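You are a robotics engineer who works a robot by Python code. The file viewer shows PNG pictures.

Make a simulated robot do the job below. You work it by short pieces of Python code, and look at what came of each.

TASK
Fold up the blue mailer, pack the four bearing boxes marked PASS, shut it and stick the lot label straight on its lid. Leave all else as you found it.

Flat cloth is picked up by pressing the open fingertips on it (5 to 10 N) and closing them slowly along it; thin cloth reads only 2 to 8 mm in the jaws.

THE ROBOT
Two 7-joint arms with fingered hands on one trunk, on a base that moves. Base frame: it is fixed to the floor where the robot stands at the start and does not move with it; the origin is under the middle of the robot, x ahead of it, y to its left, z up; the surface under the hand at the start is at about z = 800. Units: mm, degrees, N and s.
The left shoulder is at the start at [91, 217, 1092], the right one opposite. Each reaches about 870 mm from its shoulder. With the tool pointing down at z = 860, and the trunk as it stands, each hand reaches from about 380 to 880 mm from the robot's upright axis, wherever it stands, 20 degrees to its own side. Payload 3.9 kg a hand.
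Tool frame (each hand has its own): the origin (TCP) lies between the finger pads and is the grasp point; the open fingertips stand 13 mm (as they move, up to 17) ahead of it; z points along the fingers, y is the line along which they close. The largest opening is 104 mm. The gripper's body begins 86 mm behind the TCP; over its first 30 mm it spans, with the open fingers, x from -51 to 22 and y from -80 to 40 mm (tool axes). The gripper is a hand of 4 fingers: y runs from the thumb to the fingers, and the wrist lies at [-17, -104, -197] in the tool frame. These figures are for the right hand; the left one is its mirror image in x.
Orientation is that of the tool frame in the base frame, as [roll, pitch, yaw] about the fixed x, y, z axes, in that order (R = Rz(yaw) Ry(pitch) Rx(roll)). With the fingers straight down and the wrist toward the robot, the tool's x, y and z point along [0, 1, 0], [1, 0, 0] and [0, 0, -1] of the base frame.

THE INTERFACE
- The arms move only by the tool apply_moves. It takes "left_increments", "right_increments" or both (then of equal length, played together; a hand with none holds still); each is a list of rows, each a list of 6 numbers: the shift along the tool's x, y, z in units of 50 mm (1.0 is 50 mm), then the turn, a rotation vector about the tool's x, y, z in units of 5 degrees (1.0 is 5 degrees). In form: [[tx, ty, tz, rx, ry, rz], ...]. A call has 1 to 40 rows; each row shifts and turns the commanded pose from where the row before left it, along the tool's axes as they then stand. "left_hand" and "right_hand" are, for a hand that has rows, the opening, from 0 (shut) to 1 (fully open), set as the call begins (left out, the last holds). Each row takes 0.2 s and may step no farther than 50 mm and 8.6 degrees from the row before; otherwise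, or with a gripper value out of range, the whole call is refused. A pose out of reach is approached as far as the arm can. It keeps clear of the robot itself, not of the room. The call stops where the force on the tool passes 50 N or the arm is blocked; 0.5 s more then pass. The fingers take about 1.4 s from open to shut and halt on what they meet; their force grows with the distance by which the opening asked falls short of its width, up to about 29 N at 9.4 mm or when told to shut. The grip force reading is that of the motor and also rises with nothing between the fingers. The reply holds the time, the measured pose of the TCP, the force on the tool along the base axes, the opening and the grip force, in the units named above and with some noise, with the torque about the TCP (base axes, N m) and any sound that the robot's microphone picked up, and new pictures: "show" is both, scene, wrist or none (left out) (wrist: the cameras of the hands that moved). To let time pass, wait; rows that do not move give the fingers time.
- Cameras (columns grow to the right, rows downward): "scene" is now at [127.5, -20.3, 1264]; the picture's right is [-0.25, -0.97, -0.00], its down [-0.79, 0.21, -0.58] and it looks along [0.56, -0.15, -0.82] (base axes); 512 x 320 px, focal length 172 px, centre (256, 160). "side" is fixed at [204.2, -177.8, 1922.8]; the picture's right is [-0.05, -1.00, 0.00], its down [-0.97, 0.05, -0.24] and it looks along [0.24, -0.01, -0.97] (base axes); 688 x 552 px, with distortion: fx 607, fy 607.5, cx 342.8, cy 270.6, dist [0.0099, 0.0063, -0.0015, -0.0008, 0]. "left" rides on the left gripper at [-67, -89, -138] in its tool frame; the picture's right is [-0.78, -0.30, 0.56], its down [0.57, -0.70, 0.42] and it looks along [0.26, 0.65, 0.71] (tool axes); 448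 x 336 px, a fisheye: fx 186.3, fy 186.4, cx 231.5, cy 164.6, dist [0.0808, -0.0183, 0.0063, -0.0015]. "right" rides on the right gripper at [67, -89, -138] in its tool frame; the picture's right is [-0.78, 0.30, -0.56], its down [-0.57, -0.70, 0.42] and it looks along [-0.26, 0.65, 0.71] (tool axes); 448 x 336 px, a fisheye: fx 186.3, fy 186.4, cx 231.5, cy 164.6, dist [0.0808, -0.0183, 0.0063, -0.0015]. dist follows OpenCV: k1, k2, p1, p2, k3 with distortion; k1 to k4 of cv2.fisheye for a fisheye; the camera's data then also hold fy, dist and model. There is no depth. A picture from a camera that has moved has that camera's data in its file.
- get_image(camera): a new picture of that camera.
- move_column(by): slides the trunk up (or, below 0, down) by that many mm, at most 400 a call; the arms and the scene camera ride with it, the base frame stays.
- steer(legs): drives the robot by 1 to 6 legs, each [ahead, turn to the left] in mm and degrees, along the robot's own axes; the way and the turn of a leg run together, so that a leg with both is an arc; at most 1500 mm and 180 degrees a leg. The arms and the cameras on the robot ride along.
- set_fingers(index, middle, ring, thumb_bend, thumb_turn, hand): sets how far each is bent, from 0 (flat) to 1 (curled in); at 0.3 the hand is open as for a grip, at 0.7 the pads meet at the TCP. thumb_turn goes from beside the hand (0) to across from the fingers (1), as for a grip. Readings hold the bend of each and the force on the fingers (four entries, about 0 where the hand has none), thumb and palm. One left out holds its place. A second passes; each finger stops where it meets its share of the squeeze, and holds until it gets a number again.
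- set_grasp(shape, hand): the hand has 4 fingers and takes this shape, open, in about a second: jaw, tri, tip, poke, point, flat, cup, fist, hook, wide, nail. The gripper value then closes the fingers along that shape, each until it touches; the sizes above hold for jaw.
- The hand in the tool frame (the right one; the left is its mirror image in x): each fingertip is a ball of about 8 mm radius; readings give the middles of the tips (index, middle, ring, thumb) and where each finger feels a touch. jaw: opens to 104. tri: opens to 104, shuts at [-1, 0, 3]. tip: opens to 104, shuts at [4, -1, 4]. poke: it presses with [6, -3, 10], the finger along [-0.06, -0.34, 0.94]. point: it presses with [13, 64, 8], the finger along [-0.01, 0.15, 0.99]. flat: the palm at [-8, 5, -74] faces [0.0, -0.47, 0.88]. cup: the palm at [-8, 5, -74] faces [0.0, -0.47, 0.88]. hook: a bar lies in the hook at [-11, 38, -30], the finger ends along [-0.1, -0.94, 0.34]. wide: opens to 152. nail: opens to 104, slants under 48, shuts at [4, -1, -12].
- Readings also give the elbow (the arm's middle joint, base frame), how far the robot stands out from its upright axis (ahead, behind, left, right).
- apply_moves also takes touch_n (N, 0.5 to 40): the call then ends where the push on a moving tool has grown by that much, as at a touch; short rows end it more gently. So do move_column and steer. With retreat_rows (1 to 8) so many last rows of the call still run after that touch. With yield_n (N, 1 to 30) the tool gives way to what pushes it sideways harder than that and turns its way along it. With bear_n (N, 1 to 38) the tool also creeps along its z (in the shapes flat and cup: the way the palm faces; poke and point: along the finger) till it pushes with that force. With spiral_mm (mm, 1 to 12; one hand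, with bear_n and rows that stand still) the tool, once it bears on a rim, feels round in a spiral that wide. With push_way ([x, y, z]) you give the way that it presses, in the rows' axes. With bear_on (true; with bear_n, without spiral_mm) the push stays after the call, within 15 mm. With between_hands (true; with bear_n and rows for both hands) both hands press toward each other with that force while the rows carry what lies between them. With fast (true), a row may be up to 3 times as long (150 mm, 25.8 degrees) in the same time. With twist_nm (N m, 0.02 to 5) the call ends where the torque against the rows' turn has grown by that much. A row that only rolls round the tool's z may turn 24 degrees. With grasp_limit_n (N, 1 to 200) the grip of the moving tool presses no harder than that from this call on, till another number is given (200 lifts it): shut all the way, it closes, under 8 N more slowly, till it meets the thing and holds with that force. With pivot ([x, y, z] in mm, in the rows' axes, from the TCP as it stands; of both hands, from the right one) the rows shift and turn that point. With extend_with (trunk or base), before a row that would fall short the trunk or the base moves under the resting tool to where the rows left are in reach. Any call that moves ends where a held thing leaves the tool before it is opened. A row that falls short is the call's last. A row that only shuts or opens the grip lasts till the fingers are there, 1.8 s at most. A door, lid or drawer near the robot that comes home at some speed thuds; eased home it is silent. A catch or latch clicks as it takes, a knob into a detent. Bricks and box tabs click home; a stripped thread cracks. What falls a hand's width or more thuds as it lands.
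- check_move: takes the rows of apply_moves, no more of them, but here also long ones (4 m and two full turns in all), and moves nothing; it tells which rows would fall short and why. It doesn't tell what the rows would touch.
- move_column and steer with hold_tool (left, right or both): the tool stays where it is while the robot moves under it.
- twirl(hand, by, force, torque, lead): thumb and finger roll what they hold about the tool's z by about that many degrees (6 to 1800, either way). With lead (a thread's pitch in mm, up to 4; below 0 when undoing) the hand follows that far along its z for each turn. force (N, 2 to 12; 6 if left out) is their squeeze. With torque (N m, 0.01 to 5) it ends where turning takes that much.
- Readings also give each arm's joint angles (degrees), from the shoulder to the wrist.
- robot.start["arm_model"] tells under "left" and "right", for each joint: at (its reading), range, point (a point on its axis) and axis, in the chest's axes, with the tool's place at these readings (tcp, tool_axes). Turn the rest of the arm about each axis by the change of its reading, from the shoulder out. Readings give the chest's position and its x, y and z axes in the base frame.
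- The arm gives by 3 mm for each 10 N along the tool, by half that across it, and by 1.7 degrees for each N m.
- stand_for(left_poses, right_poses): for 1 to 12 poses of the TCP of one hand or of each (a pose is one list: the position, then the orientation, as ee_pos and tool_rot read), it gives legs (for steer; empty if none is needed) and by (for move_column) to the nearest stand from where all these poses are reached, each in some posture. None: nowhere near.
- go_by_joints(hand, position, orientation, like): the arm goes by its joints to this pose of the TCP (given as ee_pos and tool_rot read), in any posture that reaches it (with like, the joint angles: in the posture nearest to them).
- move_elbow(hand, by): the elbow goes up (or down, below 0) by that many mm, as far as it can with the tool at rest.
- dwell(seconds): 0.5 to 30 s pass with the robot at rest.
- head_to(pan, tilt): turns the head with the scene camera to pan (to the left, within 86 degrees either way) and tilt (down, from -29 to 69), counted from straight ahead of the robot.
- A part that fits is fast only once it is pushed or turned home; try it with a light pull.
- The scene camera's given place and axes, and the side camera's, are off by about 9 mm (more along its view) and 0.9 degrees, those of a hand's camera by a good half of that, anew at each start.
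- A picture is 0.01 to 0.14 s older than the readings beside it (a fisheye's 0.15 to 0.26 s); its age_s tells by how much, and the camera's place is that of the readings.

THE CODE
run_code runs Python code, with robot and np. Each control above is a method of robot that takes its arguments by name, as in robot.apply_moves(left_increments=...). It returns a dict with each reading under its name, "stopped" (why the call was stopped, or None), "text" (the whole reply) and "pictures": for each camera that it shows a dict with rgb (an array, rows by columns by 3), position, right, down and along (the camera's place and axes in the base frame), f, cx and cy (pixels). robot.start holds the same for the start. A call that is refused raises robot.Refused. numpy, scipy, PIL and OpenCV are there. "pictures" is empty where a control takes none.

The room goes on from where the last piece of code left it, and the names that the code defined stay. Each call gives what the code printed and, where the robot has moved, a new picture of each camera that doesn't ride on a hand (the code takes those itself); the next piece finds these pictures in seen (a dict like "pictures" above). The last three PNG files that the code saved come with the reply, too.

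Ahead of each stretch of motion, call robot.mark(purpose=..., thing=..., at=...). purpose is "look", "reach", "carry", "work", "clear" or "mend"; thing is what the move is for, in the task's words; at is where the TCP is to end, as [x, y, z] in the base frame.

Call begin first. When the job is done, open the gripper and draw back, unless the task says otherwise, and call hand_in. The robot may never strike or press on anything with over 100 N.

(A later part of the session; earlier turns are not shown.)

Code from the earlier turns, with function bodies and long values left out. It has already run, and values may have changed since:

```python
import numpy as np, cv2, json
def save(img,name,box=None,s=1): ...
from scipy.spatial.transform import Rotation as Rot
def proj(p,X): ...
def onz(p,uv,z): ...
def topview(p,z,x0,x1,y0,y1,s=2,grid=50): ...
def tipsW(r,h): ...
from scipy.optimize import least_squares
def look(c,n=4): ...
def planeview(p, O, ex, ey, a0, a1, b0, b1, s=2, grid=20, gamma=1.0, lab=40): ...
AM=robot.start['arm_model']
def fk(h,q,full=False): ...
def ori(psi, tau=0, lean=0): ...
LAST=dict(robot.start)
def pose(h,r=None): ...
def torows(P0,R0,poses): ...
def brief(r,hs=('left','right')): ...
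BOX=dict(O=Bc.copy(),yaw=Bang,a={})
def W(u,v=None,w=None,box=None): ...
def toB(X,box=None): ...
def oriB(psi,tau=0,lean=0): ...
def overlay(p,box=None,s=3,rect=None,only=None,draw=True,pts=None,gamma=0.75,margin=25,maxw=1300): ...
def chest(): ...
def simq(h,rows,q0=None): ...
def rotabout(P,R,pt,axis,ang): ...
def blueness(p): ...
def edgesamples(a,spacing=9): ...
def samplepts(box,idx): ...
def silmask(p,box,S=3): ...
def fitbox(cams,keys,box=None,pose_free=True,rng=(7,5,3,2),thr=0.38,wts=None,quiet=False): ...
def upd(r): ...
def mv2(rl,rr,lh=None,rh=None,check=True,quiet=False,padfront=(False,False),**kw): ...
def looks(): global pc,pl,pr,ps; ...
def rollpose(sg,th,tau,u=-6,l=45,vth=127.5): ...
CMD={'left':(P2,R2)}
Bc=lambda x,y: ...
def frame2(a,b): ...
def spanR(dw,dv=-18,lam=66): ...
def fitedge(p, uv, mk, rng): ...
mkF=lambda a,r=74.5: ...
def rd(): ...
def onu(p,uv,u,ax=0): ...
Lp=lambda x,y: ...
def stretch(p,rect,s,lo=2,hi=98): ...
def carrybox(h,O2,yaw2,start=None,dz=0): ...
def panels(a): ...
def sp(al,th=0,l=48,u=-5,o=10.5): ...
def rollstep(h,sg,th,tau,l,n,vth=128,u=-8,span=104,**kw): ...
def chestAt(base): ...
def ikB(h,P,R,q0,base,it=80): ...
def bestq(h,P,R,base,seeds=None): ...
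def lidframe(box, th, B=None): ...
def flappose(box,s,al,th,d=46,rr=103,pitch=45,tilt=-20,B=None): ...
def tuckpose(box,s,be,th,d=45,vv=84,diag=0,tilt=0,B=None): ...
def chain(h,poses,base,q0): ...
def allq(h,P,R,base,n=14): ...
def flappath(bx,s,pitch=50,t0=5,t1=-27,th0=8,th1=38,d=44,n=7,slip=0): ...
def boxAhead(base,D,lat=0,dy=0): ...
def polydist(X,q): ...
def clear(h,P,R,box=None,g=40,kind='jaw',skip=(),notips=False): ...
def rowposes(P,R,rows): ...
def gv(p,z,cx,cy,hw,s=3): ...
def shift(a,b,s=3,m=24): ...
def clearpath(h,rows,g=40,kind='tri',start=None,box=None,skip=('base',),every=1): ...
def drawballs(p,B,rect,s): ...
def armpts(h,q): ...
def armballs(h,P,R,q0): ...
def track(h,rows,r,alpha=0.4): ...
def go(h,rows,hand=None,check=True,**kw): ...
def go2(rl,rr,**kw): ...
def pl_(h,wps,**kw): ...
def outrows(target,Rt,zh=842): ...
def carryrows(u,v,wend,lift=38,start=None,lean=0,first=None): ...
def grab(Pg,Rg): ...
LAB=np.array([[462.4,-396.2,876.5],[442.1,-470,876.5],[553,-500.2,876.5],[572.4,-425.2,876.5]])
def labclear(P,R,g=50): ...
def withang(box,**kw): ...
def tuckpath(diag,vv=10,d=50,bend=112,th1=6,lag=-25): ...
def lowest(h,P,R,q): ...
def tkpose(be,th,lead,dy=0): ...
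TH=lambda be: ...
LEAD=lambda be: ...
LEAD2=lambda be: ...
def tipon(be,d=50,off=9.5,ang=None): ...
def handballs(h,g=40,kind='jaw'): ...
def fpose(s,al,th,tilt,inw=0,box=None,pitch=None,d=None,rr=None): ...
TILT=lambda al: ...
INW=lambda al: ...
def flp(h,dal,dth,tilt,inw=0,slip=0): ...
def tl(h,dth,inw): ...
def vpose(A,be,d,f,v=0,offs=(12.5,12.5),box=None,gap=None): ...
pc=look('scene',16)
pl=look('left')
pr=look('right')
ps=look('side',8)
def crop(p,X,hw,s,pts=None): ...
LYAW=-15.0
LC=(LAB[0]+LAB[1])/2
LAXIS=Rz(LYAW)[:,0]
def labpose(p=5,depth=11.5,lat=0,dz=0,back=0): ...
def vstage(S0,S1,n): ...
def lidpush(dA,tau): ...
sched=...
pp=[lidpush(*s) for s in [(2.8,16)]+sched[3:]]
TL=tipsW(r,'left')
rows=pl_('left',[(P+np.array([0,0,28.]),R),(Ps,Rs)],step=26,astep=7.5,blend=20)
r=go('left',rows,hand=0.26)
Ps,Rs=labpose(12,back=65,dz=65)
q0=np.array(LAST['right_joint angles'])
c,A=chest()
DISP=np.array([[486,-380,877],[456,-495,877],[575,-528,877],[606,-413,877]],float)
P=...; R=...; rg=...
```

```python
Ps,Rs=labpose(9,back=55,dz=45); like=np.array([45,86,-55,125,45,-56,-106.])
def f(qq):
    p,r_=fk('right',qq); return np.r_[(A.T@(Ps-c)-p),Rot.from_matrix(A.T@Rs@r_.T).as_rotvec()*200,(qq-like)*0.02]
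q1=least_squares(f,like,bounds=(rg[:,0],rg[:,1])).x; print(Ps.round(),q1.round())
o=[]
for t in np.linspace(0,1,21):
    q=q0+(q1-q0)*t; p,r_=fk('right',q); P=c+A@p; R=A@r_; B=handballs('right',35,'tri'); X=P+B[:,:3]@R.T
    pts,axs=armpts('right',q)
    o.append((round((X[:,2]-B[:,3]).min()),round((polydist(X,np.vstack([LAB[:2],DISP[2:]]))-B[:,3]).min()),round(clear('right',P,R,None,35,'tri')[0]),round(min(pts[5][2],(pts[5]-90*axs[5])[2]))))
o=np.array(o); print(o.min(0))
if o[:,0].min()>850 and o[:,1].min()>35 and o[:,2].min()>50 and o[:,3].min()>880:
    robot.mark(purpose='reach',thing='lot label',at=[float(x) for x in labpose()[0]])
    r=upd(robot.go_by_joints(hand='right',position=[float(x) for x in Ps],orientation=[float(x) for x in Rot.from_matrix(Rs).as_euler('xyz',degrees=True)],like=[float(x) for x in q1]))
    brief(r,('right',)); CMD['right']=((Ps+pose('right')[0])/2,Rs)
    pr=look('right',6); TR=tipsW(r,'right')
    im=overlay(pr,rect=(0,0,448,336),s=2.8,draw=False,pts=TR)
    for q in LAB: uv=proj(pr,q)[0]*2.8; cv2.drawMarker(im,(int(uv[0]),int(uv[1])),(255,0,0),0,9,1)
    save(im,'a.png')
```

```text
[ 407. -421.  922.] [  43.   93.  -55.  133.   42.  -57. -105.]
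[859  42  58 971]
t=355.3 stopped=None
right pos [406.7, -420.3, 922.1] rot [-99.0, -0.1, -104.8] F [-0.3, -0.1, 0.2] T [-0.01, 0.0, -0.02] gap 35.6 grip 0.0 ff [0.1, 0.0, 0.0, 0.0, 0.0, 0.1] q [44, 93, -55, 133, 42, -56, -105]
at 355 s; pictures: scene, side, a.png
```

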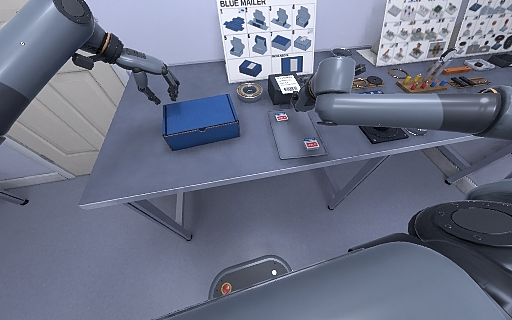

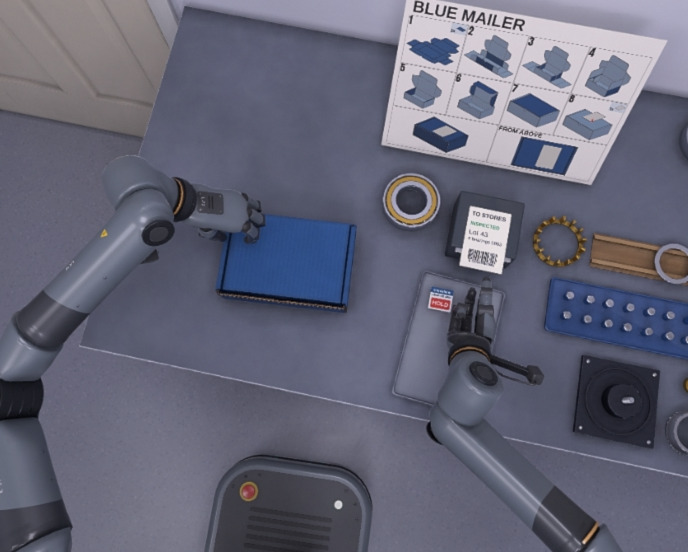

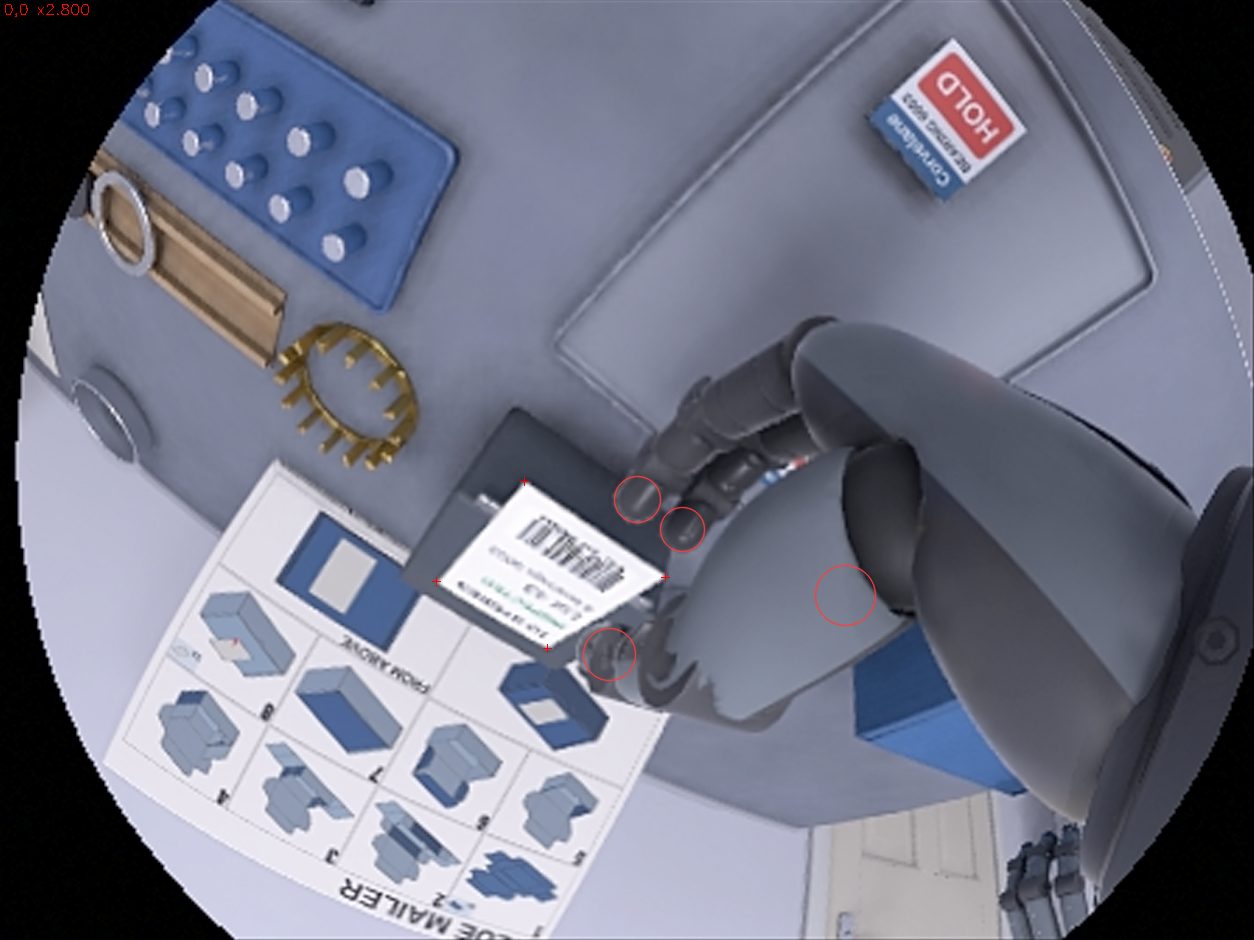

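```python
import inspect
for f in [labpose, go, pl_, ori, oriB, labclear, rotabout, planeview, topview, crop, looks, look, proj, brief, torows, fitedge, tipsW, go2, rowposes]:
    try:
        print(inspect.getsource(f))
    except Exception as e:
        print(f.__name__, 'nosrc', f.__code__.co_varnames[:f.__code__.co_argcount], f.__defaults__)
ps,pc,pl,pr=looks()
save(ps['rgb'],'a.png'); save(pr['rgb'],'b.png'); save(pl['rgb'],'c.png')
print(pose('right')); print(CMD['right'])
print(LAB, LC, LYAW, LAXIS)
```

```text
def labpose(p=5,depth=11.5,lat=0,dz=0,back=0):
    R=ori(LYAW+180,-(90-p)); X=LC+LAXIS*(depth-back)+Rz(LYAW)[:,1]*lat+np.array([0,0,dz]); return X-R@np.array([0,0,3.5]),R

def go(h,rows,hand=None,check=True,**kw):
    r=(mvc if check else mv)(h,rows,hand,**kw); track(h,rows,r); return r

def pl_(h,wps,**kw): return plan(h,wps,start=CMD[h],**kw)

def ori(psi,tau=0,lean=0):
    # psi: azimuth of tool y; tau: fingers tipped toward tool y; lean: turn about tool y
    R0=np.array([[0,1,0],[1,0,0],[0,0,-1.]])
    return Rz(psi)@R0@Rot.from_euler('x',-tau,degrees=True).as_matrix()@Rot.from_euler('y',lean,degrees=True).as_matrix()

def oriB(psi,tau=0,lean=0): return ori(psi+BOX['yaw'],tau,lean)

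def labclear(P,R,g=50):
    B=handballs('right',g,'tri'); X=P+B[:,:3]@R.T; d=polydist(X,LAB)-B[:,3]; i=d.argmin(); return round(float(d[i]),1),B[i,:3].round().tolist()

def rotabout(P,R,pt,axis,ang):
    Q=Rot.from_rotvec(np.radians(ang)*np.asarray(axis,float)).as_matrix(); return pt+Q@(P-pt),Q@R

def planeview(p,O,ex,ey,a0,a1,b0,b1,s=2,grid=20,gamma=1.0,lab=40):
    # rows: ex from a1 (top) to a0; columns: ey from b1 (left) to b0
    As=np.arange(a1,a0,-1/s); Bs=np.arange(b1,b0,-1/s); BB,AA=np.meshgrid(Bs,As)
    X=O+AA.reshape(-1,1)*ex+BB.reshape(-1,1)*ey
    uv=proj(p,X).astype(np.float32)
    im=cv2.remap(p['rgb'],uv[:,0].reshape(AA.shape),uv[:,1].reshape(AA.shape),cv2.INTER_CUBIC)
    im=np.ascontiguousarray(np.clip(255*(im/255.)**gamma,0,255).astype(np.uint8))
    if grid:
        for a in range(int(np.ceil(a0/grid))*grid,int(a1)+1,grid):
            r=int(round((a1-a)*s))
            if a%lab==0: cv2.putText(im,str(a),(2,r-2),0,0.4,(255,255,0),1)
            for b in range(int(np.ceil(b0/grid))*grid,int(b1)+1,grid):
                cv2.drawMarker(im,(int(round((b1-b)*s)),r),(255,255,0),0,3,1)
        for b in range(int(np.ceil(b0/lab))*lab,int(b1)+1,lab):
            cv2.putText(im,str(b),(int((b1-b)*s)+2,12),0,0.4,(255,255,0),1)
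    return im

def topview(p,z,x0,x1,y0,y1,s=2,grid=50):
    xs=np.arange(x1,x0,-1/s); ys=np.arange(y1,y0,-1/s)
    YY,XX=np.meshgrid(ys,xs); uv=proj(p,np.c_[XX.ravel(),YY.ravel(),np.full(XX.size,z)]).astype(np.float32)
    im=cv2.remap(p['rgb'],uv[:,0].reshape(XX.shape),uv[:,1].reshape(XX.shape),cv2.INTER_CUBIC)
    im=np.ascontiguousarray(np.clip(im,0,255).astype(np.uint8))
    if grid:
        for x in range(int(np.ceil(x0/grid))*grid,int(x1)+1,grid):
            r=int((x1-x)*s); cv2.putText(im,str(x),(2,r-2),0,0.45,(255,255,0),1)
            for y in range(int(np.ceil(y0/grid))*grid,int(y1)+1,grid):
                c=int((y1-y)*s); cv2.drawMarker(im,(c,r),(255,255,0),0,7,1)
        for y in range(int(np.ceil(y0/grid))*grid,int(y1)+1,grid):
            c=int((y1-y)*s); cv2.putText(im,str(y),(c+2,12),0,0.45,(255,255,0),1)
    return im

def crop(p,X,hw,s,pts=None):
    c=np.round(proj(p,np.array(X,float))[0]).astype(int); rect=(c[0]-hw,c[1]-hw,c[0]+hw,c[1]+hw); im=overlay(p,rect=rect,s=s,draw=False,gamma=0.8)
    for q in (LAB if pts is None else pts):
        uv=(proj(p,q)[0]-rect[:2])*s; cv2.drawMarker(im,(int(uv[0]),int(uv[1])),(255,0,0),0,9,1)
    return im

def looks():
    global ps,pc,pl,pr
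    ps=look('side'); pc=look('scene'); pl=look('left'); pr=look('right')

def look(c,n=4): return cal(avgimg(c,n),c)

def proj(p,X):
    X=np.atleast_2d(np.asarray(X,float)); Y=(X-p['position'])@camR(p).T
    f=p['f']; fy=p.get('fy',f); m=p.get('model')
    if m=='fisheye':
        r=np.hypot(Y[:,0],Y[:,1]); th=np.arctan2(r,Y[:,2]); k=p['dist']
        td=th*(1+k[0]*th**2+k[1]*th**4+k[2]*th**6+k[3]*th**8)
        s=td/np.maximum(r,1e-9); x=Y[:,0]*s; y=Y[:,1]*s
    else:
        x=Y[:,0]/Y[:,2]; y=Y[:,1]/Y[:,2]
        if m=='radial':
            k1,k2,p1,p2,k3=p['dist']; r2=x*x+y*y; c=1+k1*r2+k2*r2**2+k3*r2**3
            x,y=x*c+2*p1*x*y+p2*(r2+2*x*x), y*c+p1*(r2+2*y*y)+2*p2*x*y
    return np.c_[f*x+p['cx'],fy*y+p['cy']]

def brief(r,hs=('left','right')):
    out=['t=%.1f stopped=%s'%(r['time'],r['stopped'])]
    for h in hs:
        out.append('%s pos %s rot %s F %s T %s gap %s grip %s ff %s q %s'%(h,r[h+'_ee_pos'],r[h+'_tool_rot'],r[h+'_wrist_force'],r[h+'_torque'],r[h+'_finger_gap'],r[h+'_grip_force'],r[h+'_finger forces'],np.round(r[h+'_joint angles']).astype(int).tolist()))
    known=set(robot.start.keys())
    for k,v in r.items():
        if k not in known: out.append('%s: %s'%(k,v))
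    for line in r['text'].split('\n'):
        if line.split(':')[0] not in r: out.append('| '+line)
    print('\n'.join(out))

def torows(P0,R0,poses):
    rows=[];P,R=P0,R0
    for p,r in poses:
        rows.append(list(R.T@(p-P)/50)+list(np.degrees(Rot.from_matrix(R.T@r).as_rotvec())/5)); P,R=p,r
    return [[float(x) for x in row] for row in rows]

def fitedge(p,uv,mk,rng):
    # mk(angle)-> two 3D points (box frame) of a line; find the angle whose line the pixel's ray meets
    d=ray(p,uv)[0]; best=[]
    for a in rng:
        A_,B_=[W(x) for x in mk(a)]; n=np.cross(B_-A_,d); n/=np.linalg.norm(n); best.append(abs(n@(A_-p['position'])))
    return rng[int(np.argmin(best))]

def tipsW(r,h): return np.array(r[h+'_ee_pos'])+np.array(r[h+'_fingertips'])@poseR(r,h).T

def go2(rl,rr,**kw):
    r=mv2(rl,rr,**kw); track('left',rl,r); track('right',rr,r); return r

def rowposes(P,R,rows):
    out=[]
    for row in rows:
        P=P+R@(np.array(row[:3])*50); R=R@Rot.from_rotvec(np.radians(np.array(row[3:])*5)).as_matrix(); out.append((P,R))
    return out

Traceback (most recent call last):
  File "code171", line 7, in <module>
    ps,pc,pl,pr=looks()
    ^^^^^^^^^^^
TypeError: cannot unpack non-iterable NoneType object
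at 355 s; pictures: none, as the robot has not moved
```

```python
looks()
save(ps['rgb'],'a.png'); save(overlay(pr,rect=(0,0,448,336),s=2.8,draw=False),'b.png'); save(overlay(pl,rect=(0,0,448,336),s=2.8,draw=False),'c.png')
print(pose('right')); print(CMD['right'])
print(LAB, LC, LYAW, LAXIS)
```

```text
(array([ 406.7, -420.3,  922.1]), array([[-0.25544537, -0.15168485,  0.95485044],
       [-0.96682192,  0.03829387, -0.25256477],
       [ 0.00174533, -0.98768684, -0.15643423]]))
(array([ 406.79655434, -420.6233288 ,  922.07376031]), array([[-0.25881905, -0.15110409,  0.95403368],
       [-0.96592583,  0.04048822, -0.25563255],
       [ 0.        , -0.98768834, -0.15643447]]))
[[ 462.4 -396.2  876.5]
 [ 442.1 -470.   876.5]
 [ 553.  -500.2  876.5]
 [ 572.4 -425.2  876.5]] [ 452.25 -433.1   876.5 ] -15.0 [ 0.96592583 -0.25881905 -0.        ]
at 355 s; pictures: a.png, b.png, c.png
```

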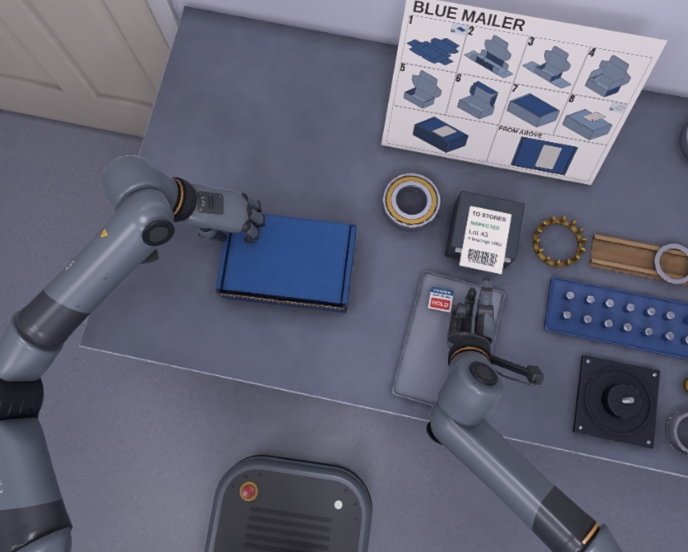

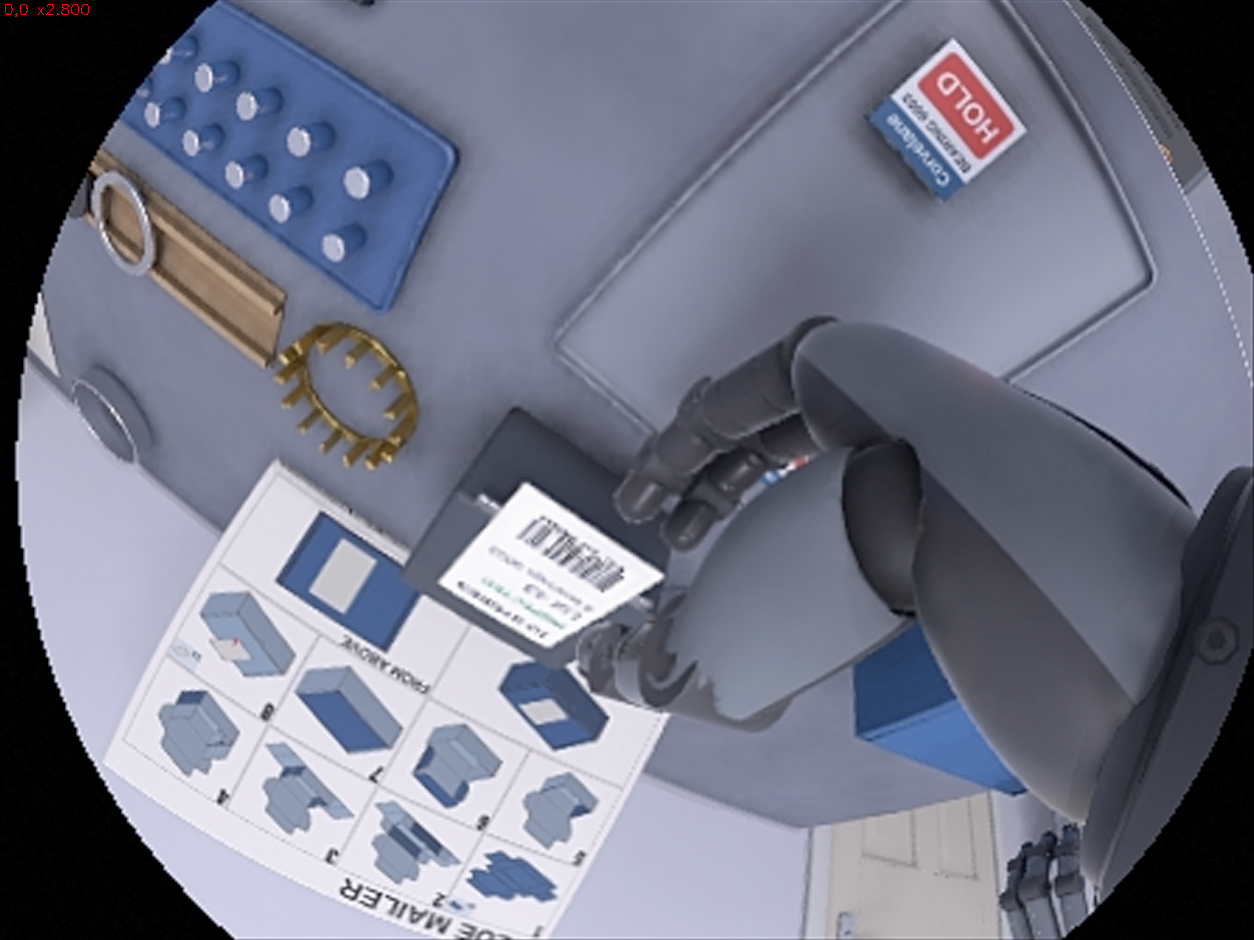

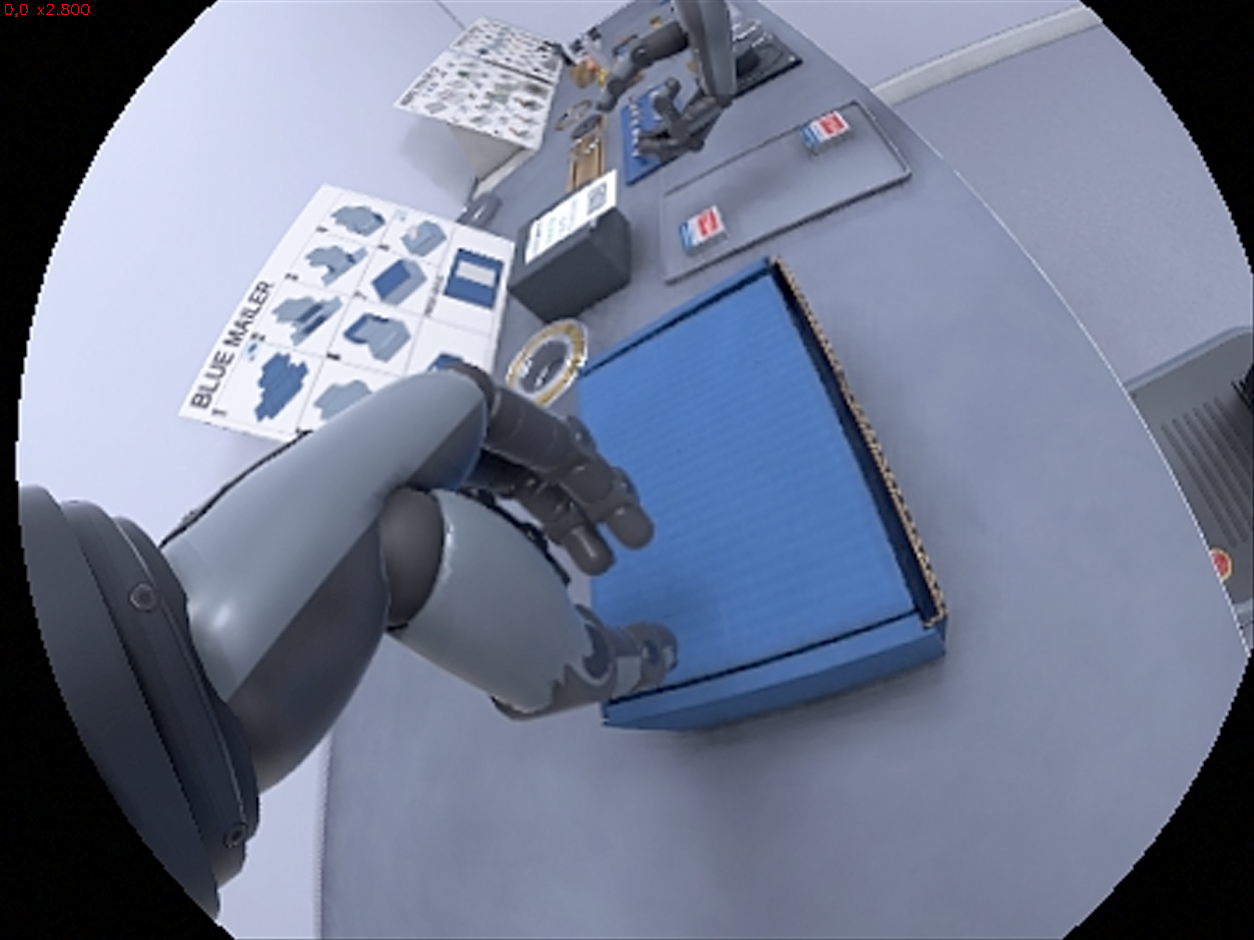

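```python
print(LAST['right_fingertips'])
wps=[labpose(6,back=42,dz=8),labpose(5,back=26,dz=0)]
rows=pl_('right',wps,step=14,blend=8)
print(len(rows), simq('right',rows))
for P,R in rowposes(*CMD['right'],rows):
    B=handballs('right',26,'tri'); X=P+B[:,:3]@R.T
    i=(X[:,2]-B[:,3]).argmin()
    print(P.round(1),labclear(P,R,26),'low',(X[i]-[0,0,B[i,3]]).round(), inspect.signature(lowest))
print(robot.check_move(right_increments=rows)['text'][:200])
```

```text
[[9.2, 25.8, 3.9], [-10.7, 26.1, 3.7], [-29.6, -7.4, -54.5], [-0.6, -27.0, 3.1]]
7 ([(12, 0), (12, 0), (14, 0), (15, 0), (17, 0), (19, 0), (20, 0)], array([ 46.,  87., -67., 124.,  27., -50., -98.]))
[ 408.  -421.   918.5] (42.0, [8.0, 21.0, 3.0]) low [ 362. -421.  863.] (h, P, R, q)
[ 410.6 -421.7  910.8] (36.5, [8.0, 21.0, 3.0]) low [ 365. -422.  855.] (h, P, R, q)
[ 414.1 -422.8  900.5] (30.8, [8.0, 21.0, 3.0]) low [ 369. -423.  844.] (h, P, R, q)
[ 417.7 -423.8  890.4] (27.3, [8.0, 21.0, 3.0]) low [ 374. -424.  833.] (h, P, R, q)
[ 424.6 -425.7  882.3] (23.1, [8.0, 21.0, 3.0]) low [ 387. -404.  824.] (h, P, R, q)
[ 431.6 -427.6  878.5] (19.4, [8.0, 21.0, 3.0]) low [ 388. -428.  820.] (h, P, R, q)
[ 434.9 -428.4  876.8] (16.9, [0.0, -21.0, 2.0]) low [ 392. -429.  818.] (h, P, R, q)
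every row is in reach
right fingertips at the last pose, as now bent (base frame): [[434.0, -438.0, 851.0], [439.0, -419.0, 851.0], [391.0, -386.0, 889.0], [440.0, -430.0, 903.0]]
at 355 s; pictures: scene, side
```

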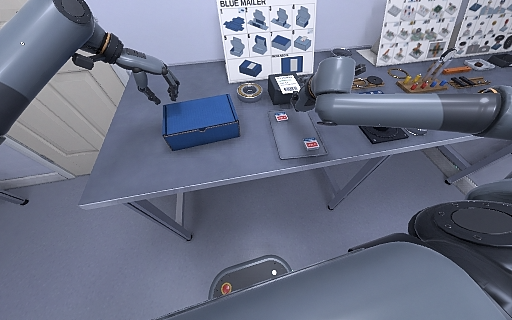

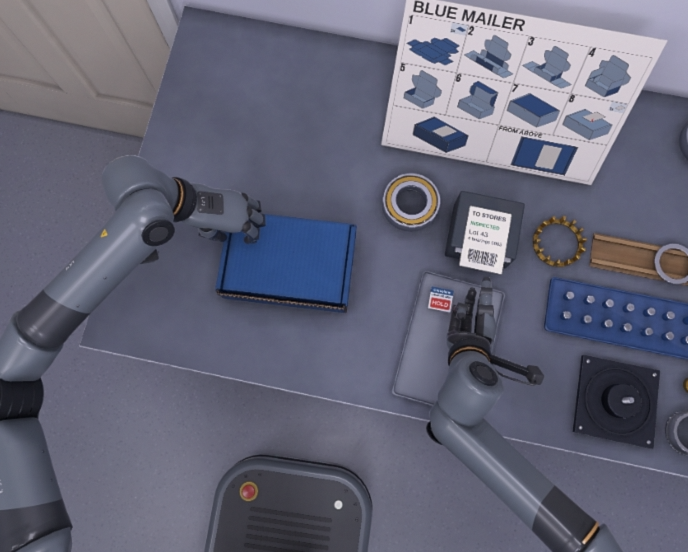

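```python
im=topview(ps,817,330,520,-520,-310,s=4,grid=25)
for g in (26,0):
    P,R=labpose(5,11.5)
    B=handballs('right',g,'tri'); X=P+B[:,:3]@R.T
    for x,r_ in zip(X,B[:,3]):
        if x[2]-r_<835:
            print(g,x.round(),r_,round(x[2]-r_,1))
            cv2.circle(im,(int((-310-x[1])*4),int((520-x[0])*4)),int(r_*4),(255,0,0) if g else (0,255,0),1)
save(im,'a.png')
```

```text
26 [ 394. -430.  844.] 11.666666666666666 832.3
26 [ 406. -433.  837.] 11.333333333333332 825.3
26 [ 417. -436.  829.] 11.0 818.2
26 [ 417. -436.  829.] 11.0 818.2
26 [ 427. -438.  836.] 10.375 825.4
26 [ 438. -440.  842.] 9.75 832.7
26 [ 400. -408.  844.] 11.666666666666666 832.3
26 [ 412. -411.  837.] 11.333333333333332 825.3
26 [ 423. -414.  829.] 11.0 818.2
26 [ 423. -414.  829.] 11.0 818.2
26 [ 433. -417.  836.] 10.375 825.4
26 [ 443. -419.  842.] 9.75 832.7
26 [ 437. -393.  845.] 11.0 833.6
26 [ 437. -393.  845.] 11.0 833.6
0 [ 395. -430.  845.] 11.666666666666666 833.6
0 [ 407. -433.  839.] 11.333333333333332 827.8
0 [ 419. -437.  833.] 11.0 822.0
0 [ 419. -437.  833.] 11.0 822.0
0 [ 430. -438.  842.] 10.375 831.5
0 [ 401. -408.  845.] 11.666666666666666 833.6
0 [ 413. -411.  839.] 11.333333333333332 827.8
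0 [ 425. -414.  833.] 11.0 822.0
0 [ 425. -414.  833.] 11.0 822.0
0 [ 435. -417.  842.] 10.375 831.5
0 [ 437. -393.  845.] 11.0 833.6
0 [ 437. -393.  845.] 11.0 833.6
at 355 s; pictures: a.png
```

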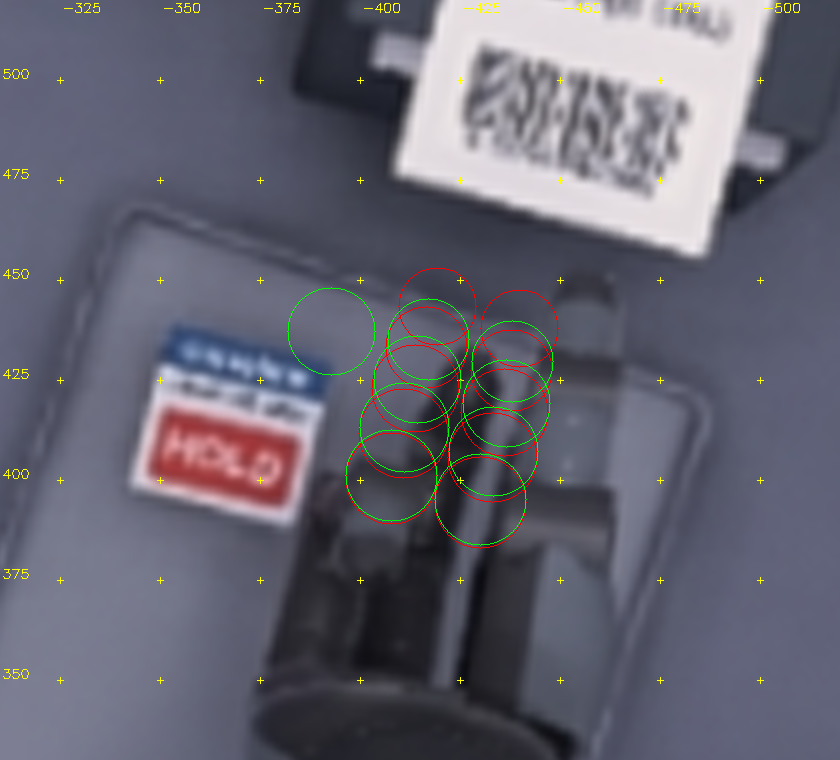

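```python
Pg,Rg=labpose(5,11.5)
robot.mark(purpose='reach',thing='lot label',at=[float(x) for x in Pg.round()])
r=go('right',rows,0.25,grasp_limit_n=12)
print(r['right_fingertips'], tipsW(r,'right').round(1))
looks()
save(crop(pr,LC+LAXIS*10,60,8),'a.png'); save(crop(pl,LC,40,12),'b.png'); save(crop(pc,LC,30,14),'c.png')
```

```text
t=357.0 stopped=None
right pos [433.6, -429.5, 876.9] rot [-95.0, 0.1, -105.0] F [-0.6, -0.3, 0.3] T [-0.03, 0.0, -0.02] gap 24.6 grip 0.1 ff [0.0, 0.0, 0.1, 0.0, 0.0, 0.0] q [39, 85, -59, 124, 27, -52, -101]
right joints allow a turn about the tool's z of: [260.0, -150.0]
[[8.5, 21.5, 3.6], [-11.2, 20.9, 4.3], [-29.6, -7.4, -54.5], [0.3, -21.3, 2.4]] [[ 433.1 -438.1  855.2]
 [ 438.9 -419.3  855.7]
 [ 389.4 -387.   889.1]
 [ 437.6 -430.9  897.9]]
at 357 s; pictures: scene, side, a.png, b.png, c.png
```

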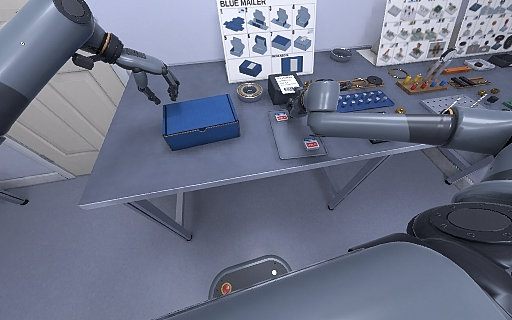

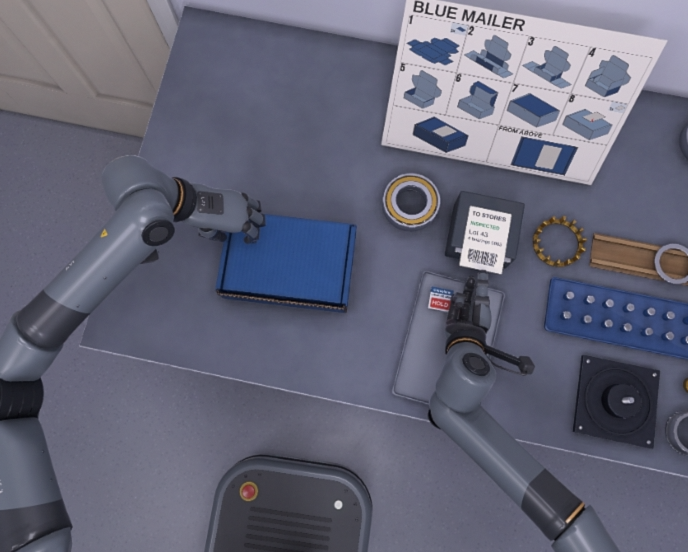

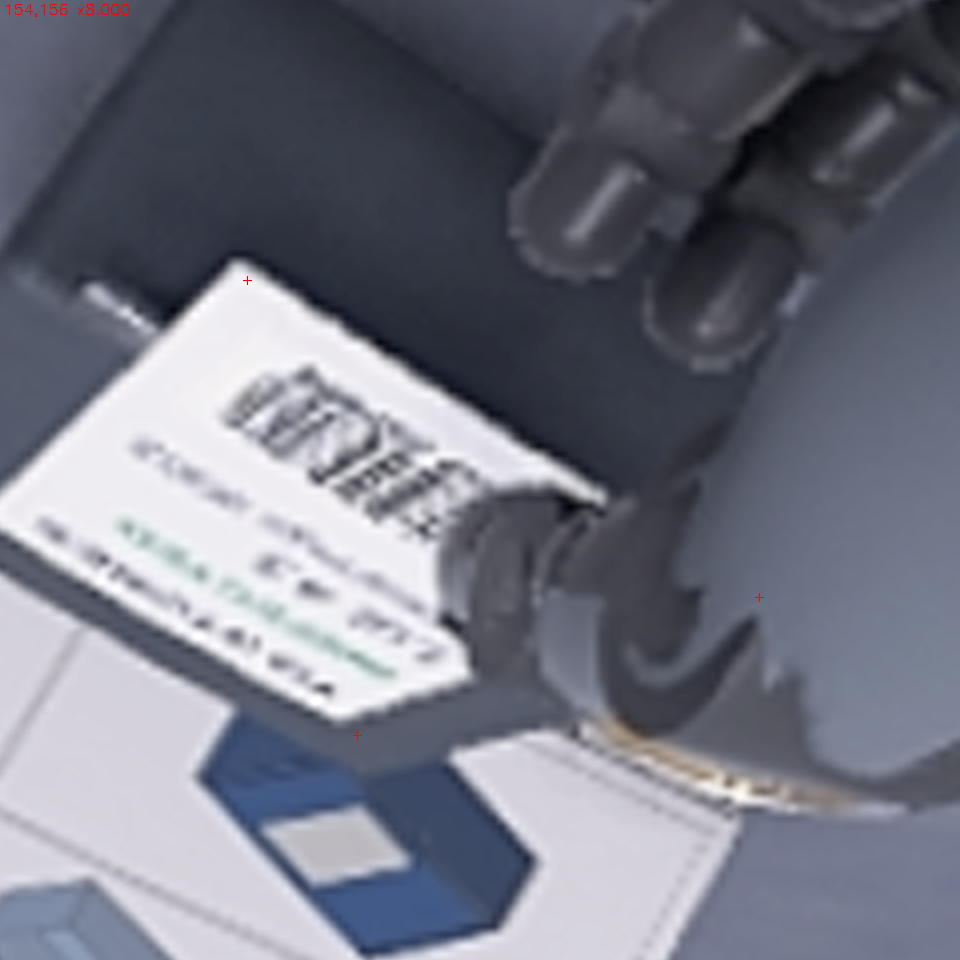

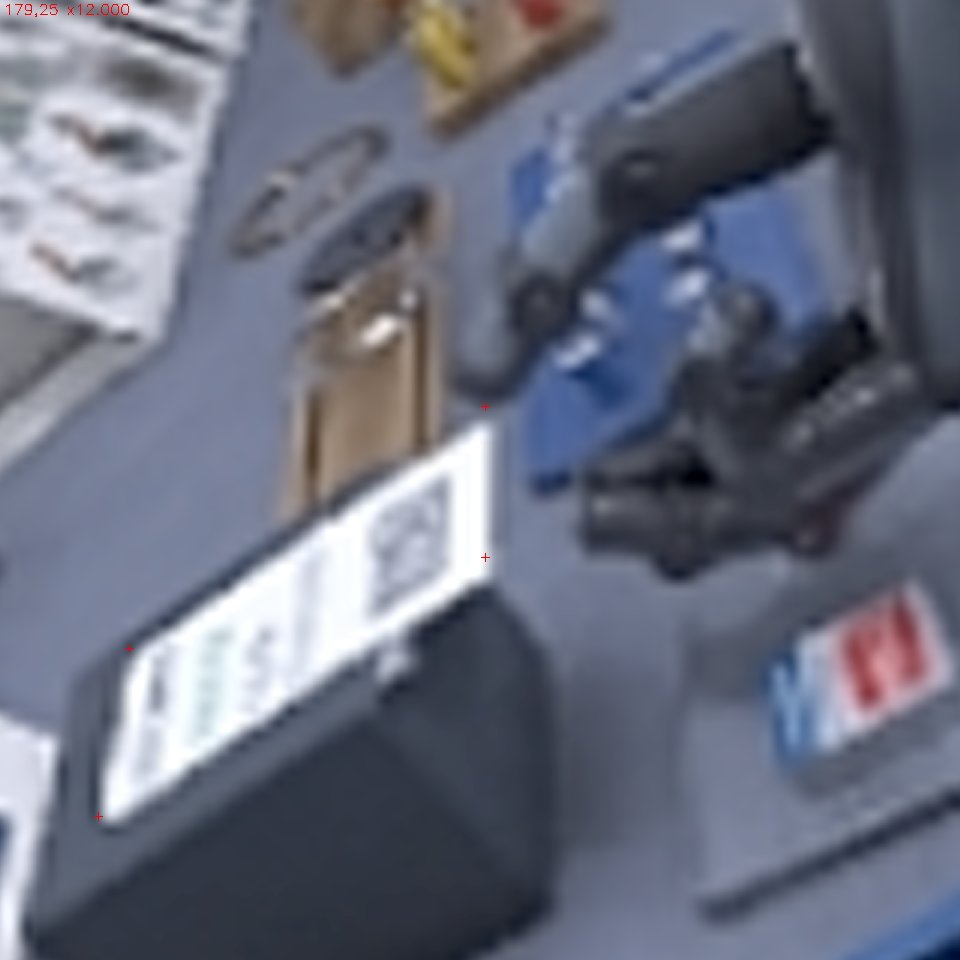

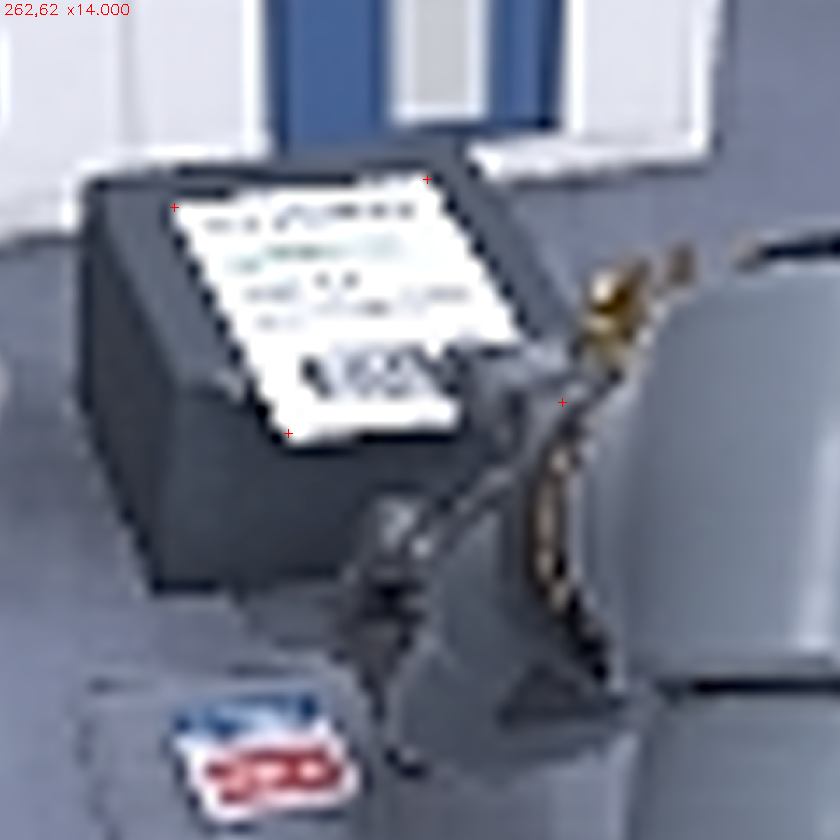

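```python
uvr=np.array([154+234/8-0.5,156+256/8-0.5])
print(proj(pr,LAB[1]),uvr)
for z in (872,874,876.5): print(z,onz(pr,uvr,z))
uvr2=np.array([154+338/8-0.5,156+723/8-0.5])
for z in (872,874,876.5): print(z,onz(pr,uvr2,z))
print(pr['position'])
im=overlay(pr,rect=(170,140,290,260),s=8,draw=False)
for t in tipsW(LAST,'right'):
    uv=(proj(pr,t)[0]+0.5-[170,140])*8; cv2.drawMarker(im,(int(uv[0]),int(uv[1])),(255,0,0),0,9,1)
save(im,'a.png')
```

```text
[[184.92159826 191.0145349 ]] [182.75 187.5 ]
872 [[ 445.43351716 -473.55624837  872.        ]]
874 [[ 442.29694202 -473.21949941  874.        ]]
876.5 [[ 438.37622309 -472.7985632   876.5       ]]
872 [[ 582.47276474 -429.318906    872.        ]]
874 [[ 576.39817227 -429.93057204  874.        ]]
876.5 [[ 568.80493169 -430.69515458  876.5       ]]
[ 299.13284903 -457.84911685  965.28688869]
at 357 s; pictures: a.png
```

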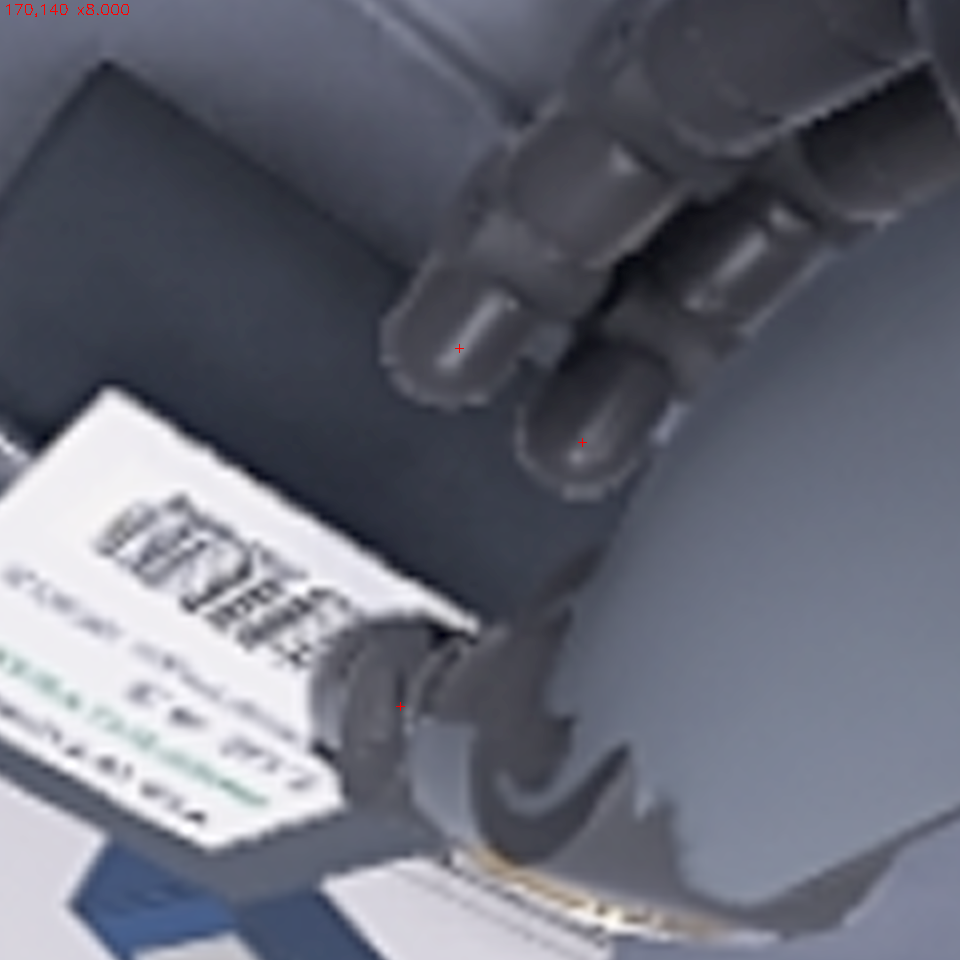

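```python
Pg,Rg=labpose(5,11.5,lat=-2,dz=-1.5)
CMD['right']=pose('right')
rows=pl_('right',[(Pg,Rg)],step=7,ease=False)
r=go('right',rows,touch_n=2.5)
print(Pg, tipsW(r,'right').round(1))
looks()
save(crop(pr,LC+LAXIS*10,60,8),'a.png'); save(crop(pl,LC,40,12),'b.png'); save(crop(ps,LC+LAXIS*30,50,10),'c.png')
```

```text
t=358.6 stopped=None
right pos [459.4, -436.0, 875.9] rot [-95.0, 0.1, -105.0] F [0.7, 0.0, -0.1] T [-0.01, -0.01, -0.04] gap 24.6 grip 0.1 ff [0.0, 0.1, 0.0, 0.0, 0.1, 0.0] q [42, 80, -59, 119, 29, -52, -104]
right joints allow a turn about the tool's z of: [320.0, -160.0]
[ 459.47263326 -437.10585111  875.3050451 ] [[ 458.9 -444.6  854.2]
 [ 464.7 -425.8  854.7]
 [ 415.2 -393.5  888.1]
 [ 463.4 -437.4  896.9]]
at 359 s; pictures: scene, side, a.png, b.png, c.png
```

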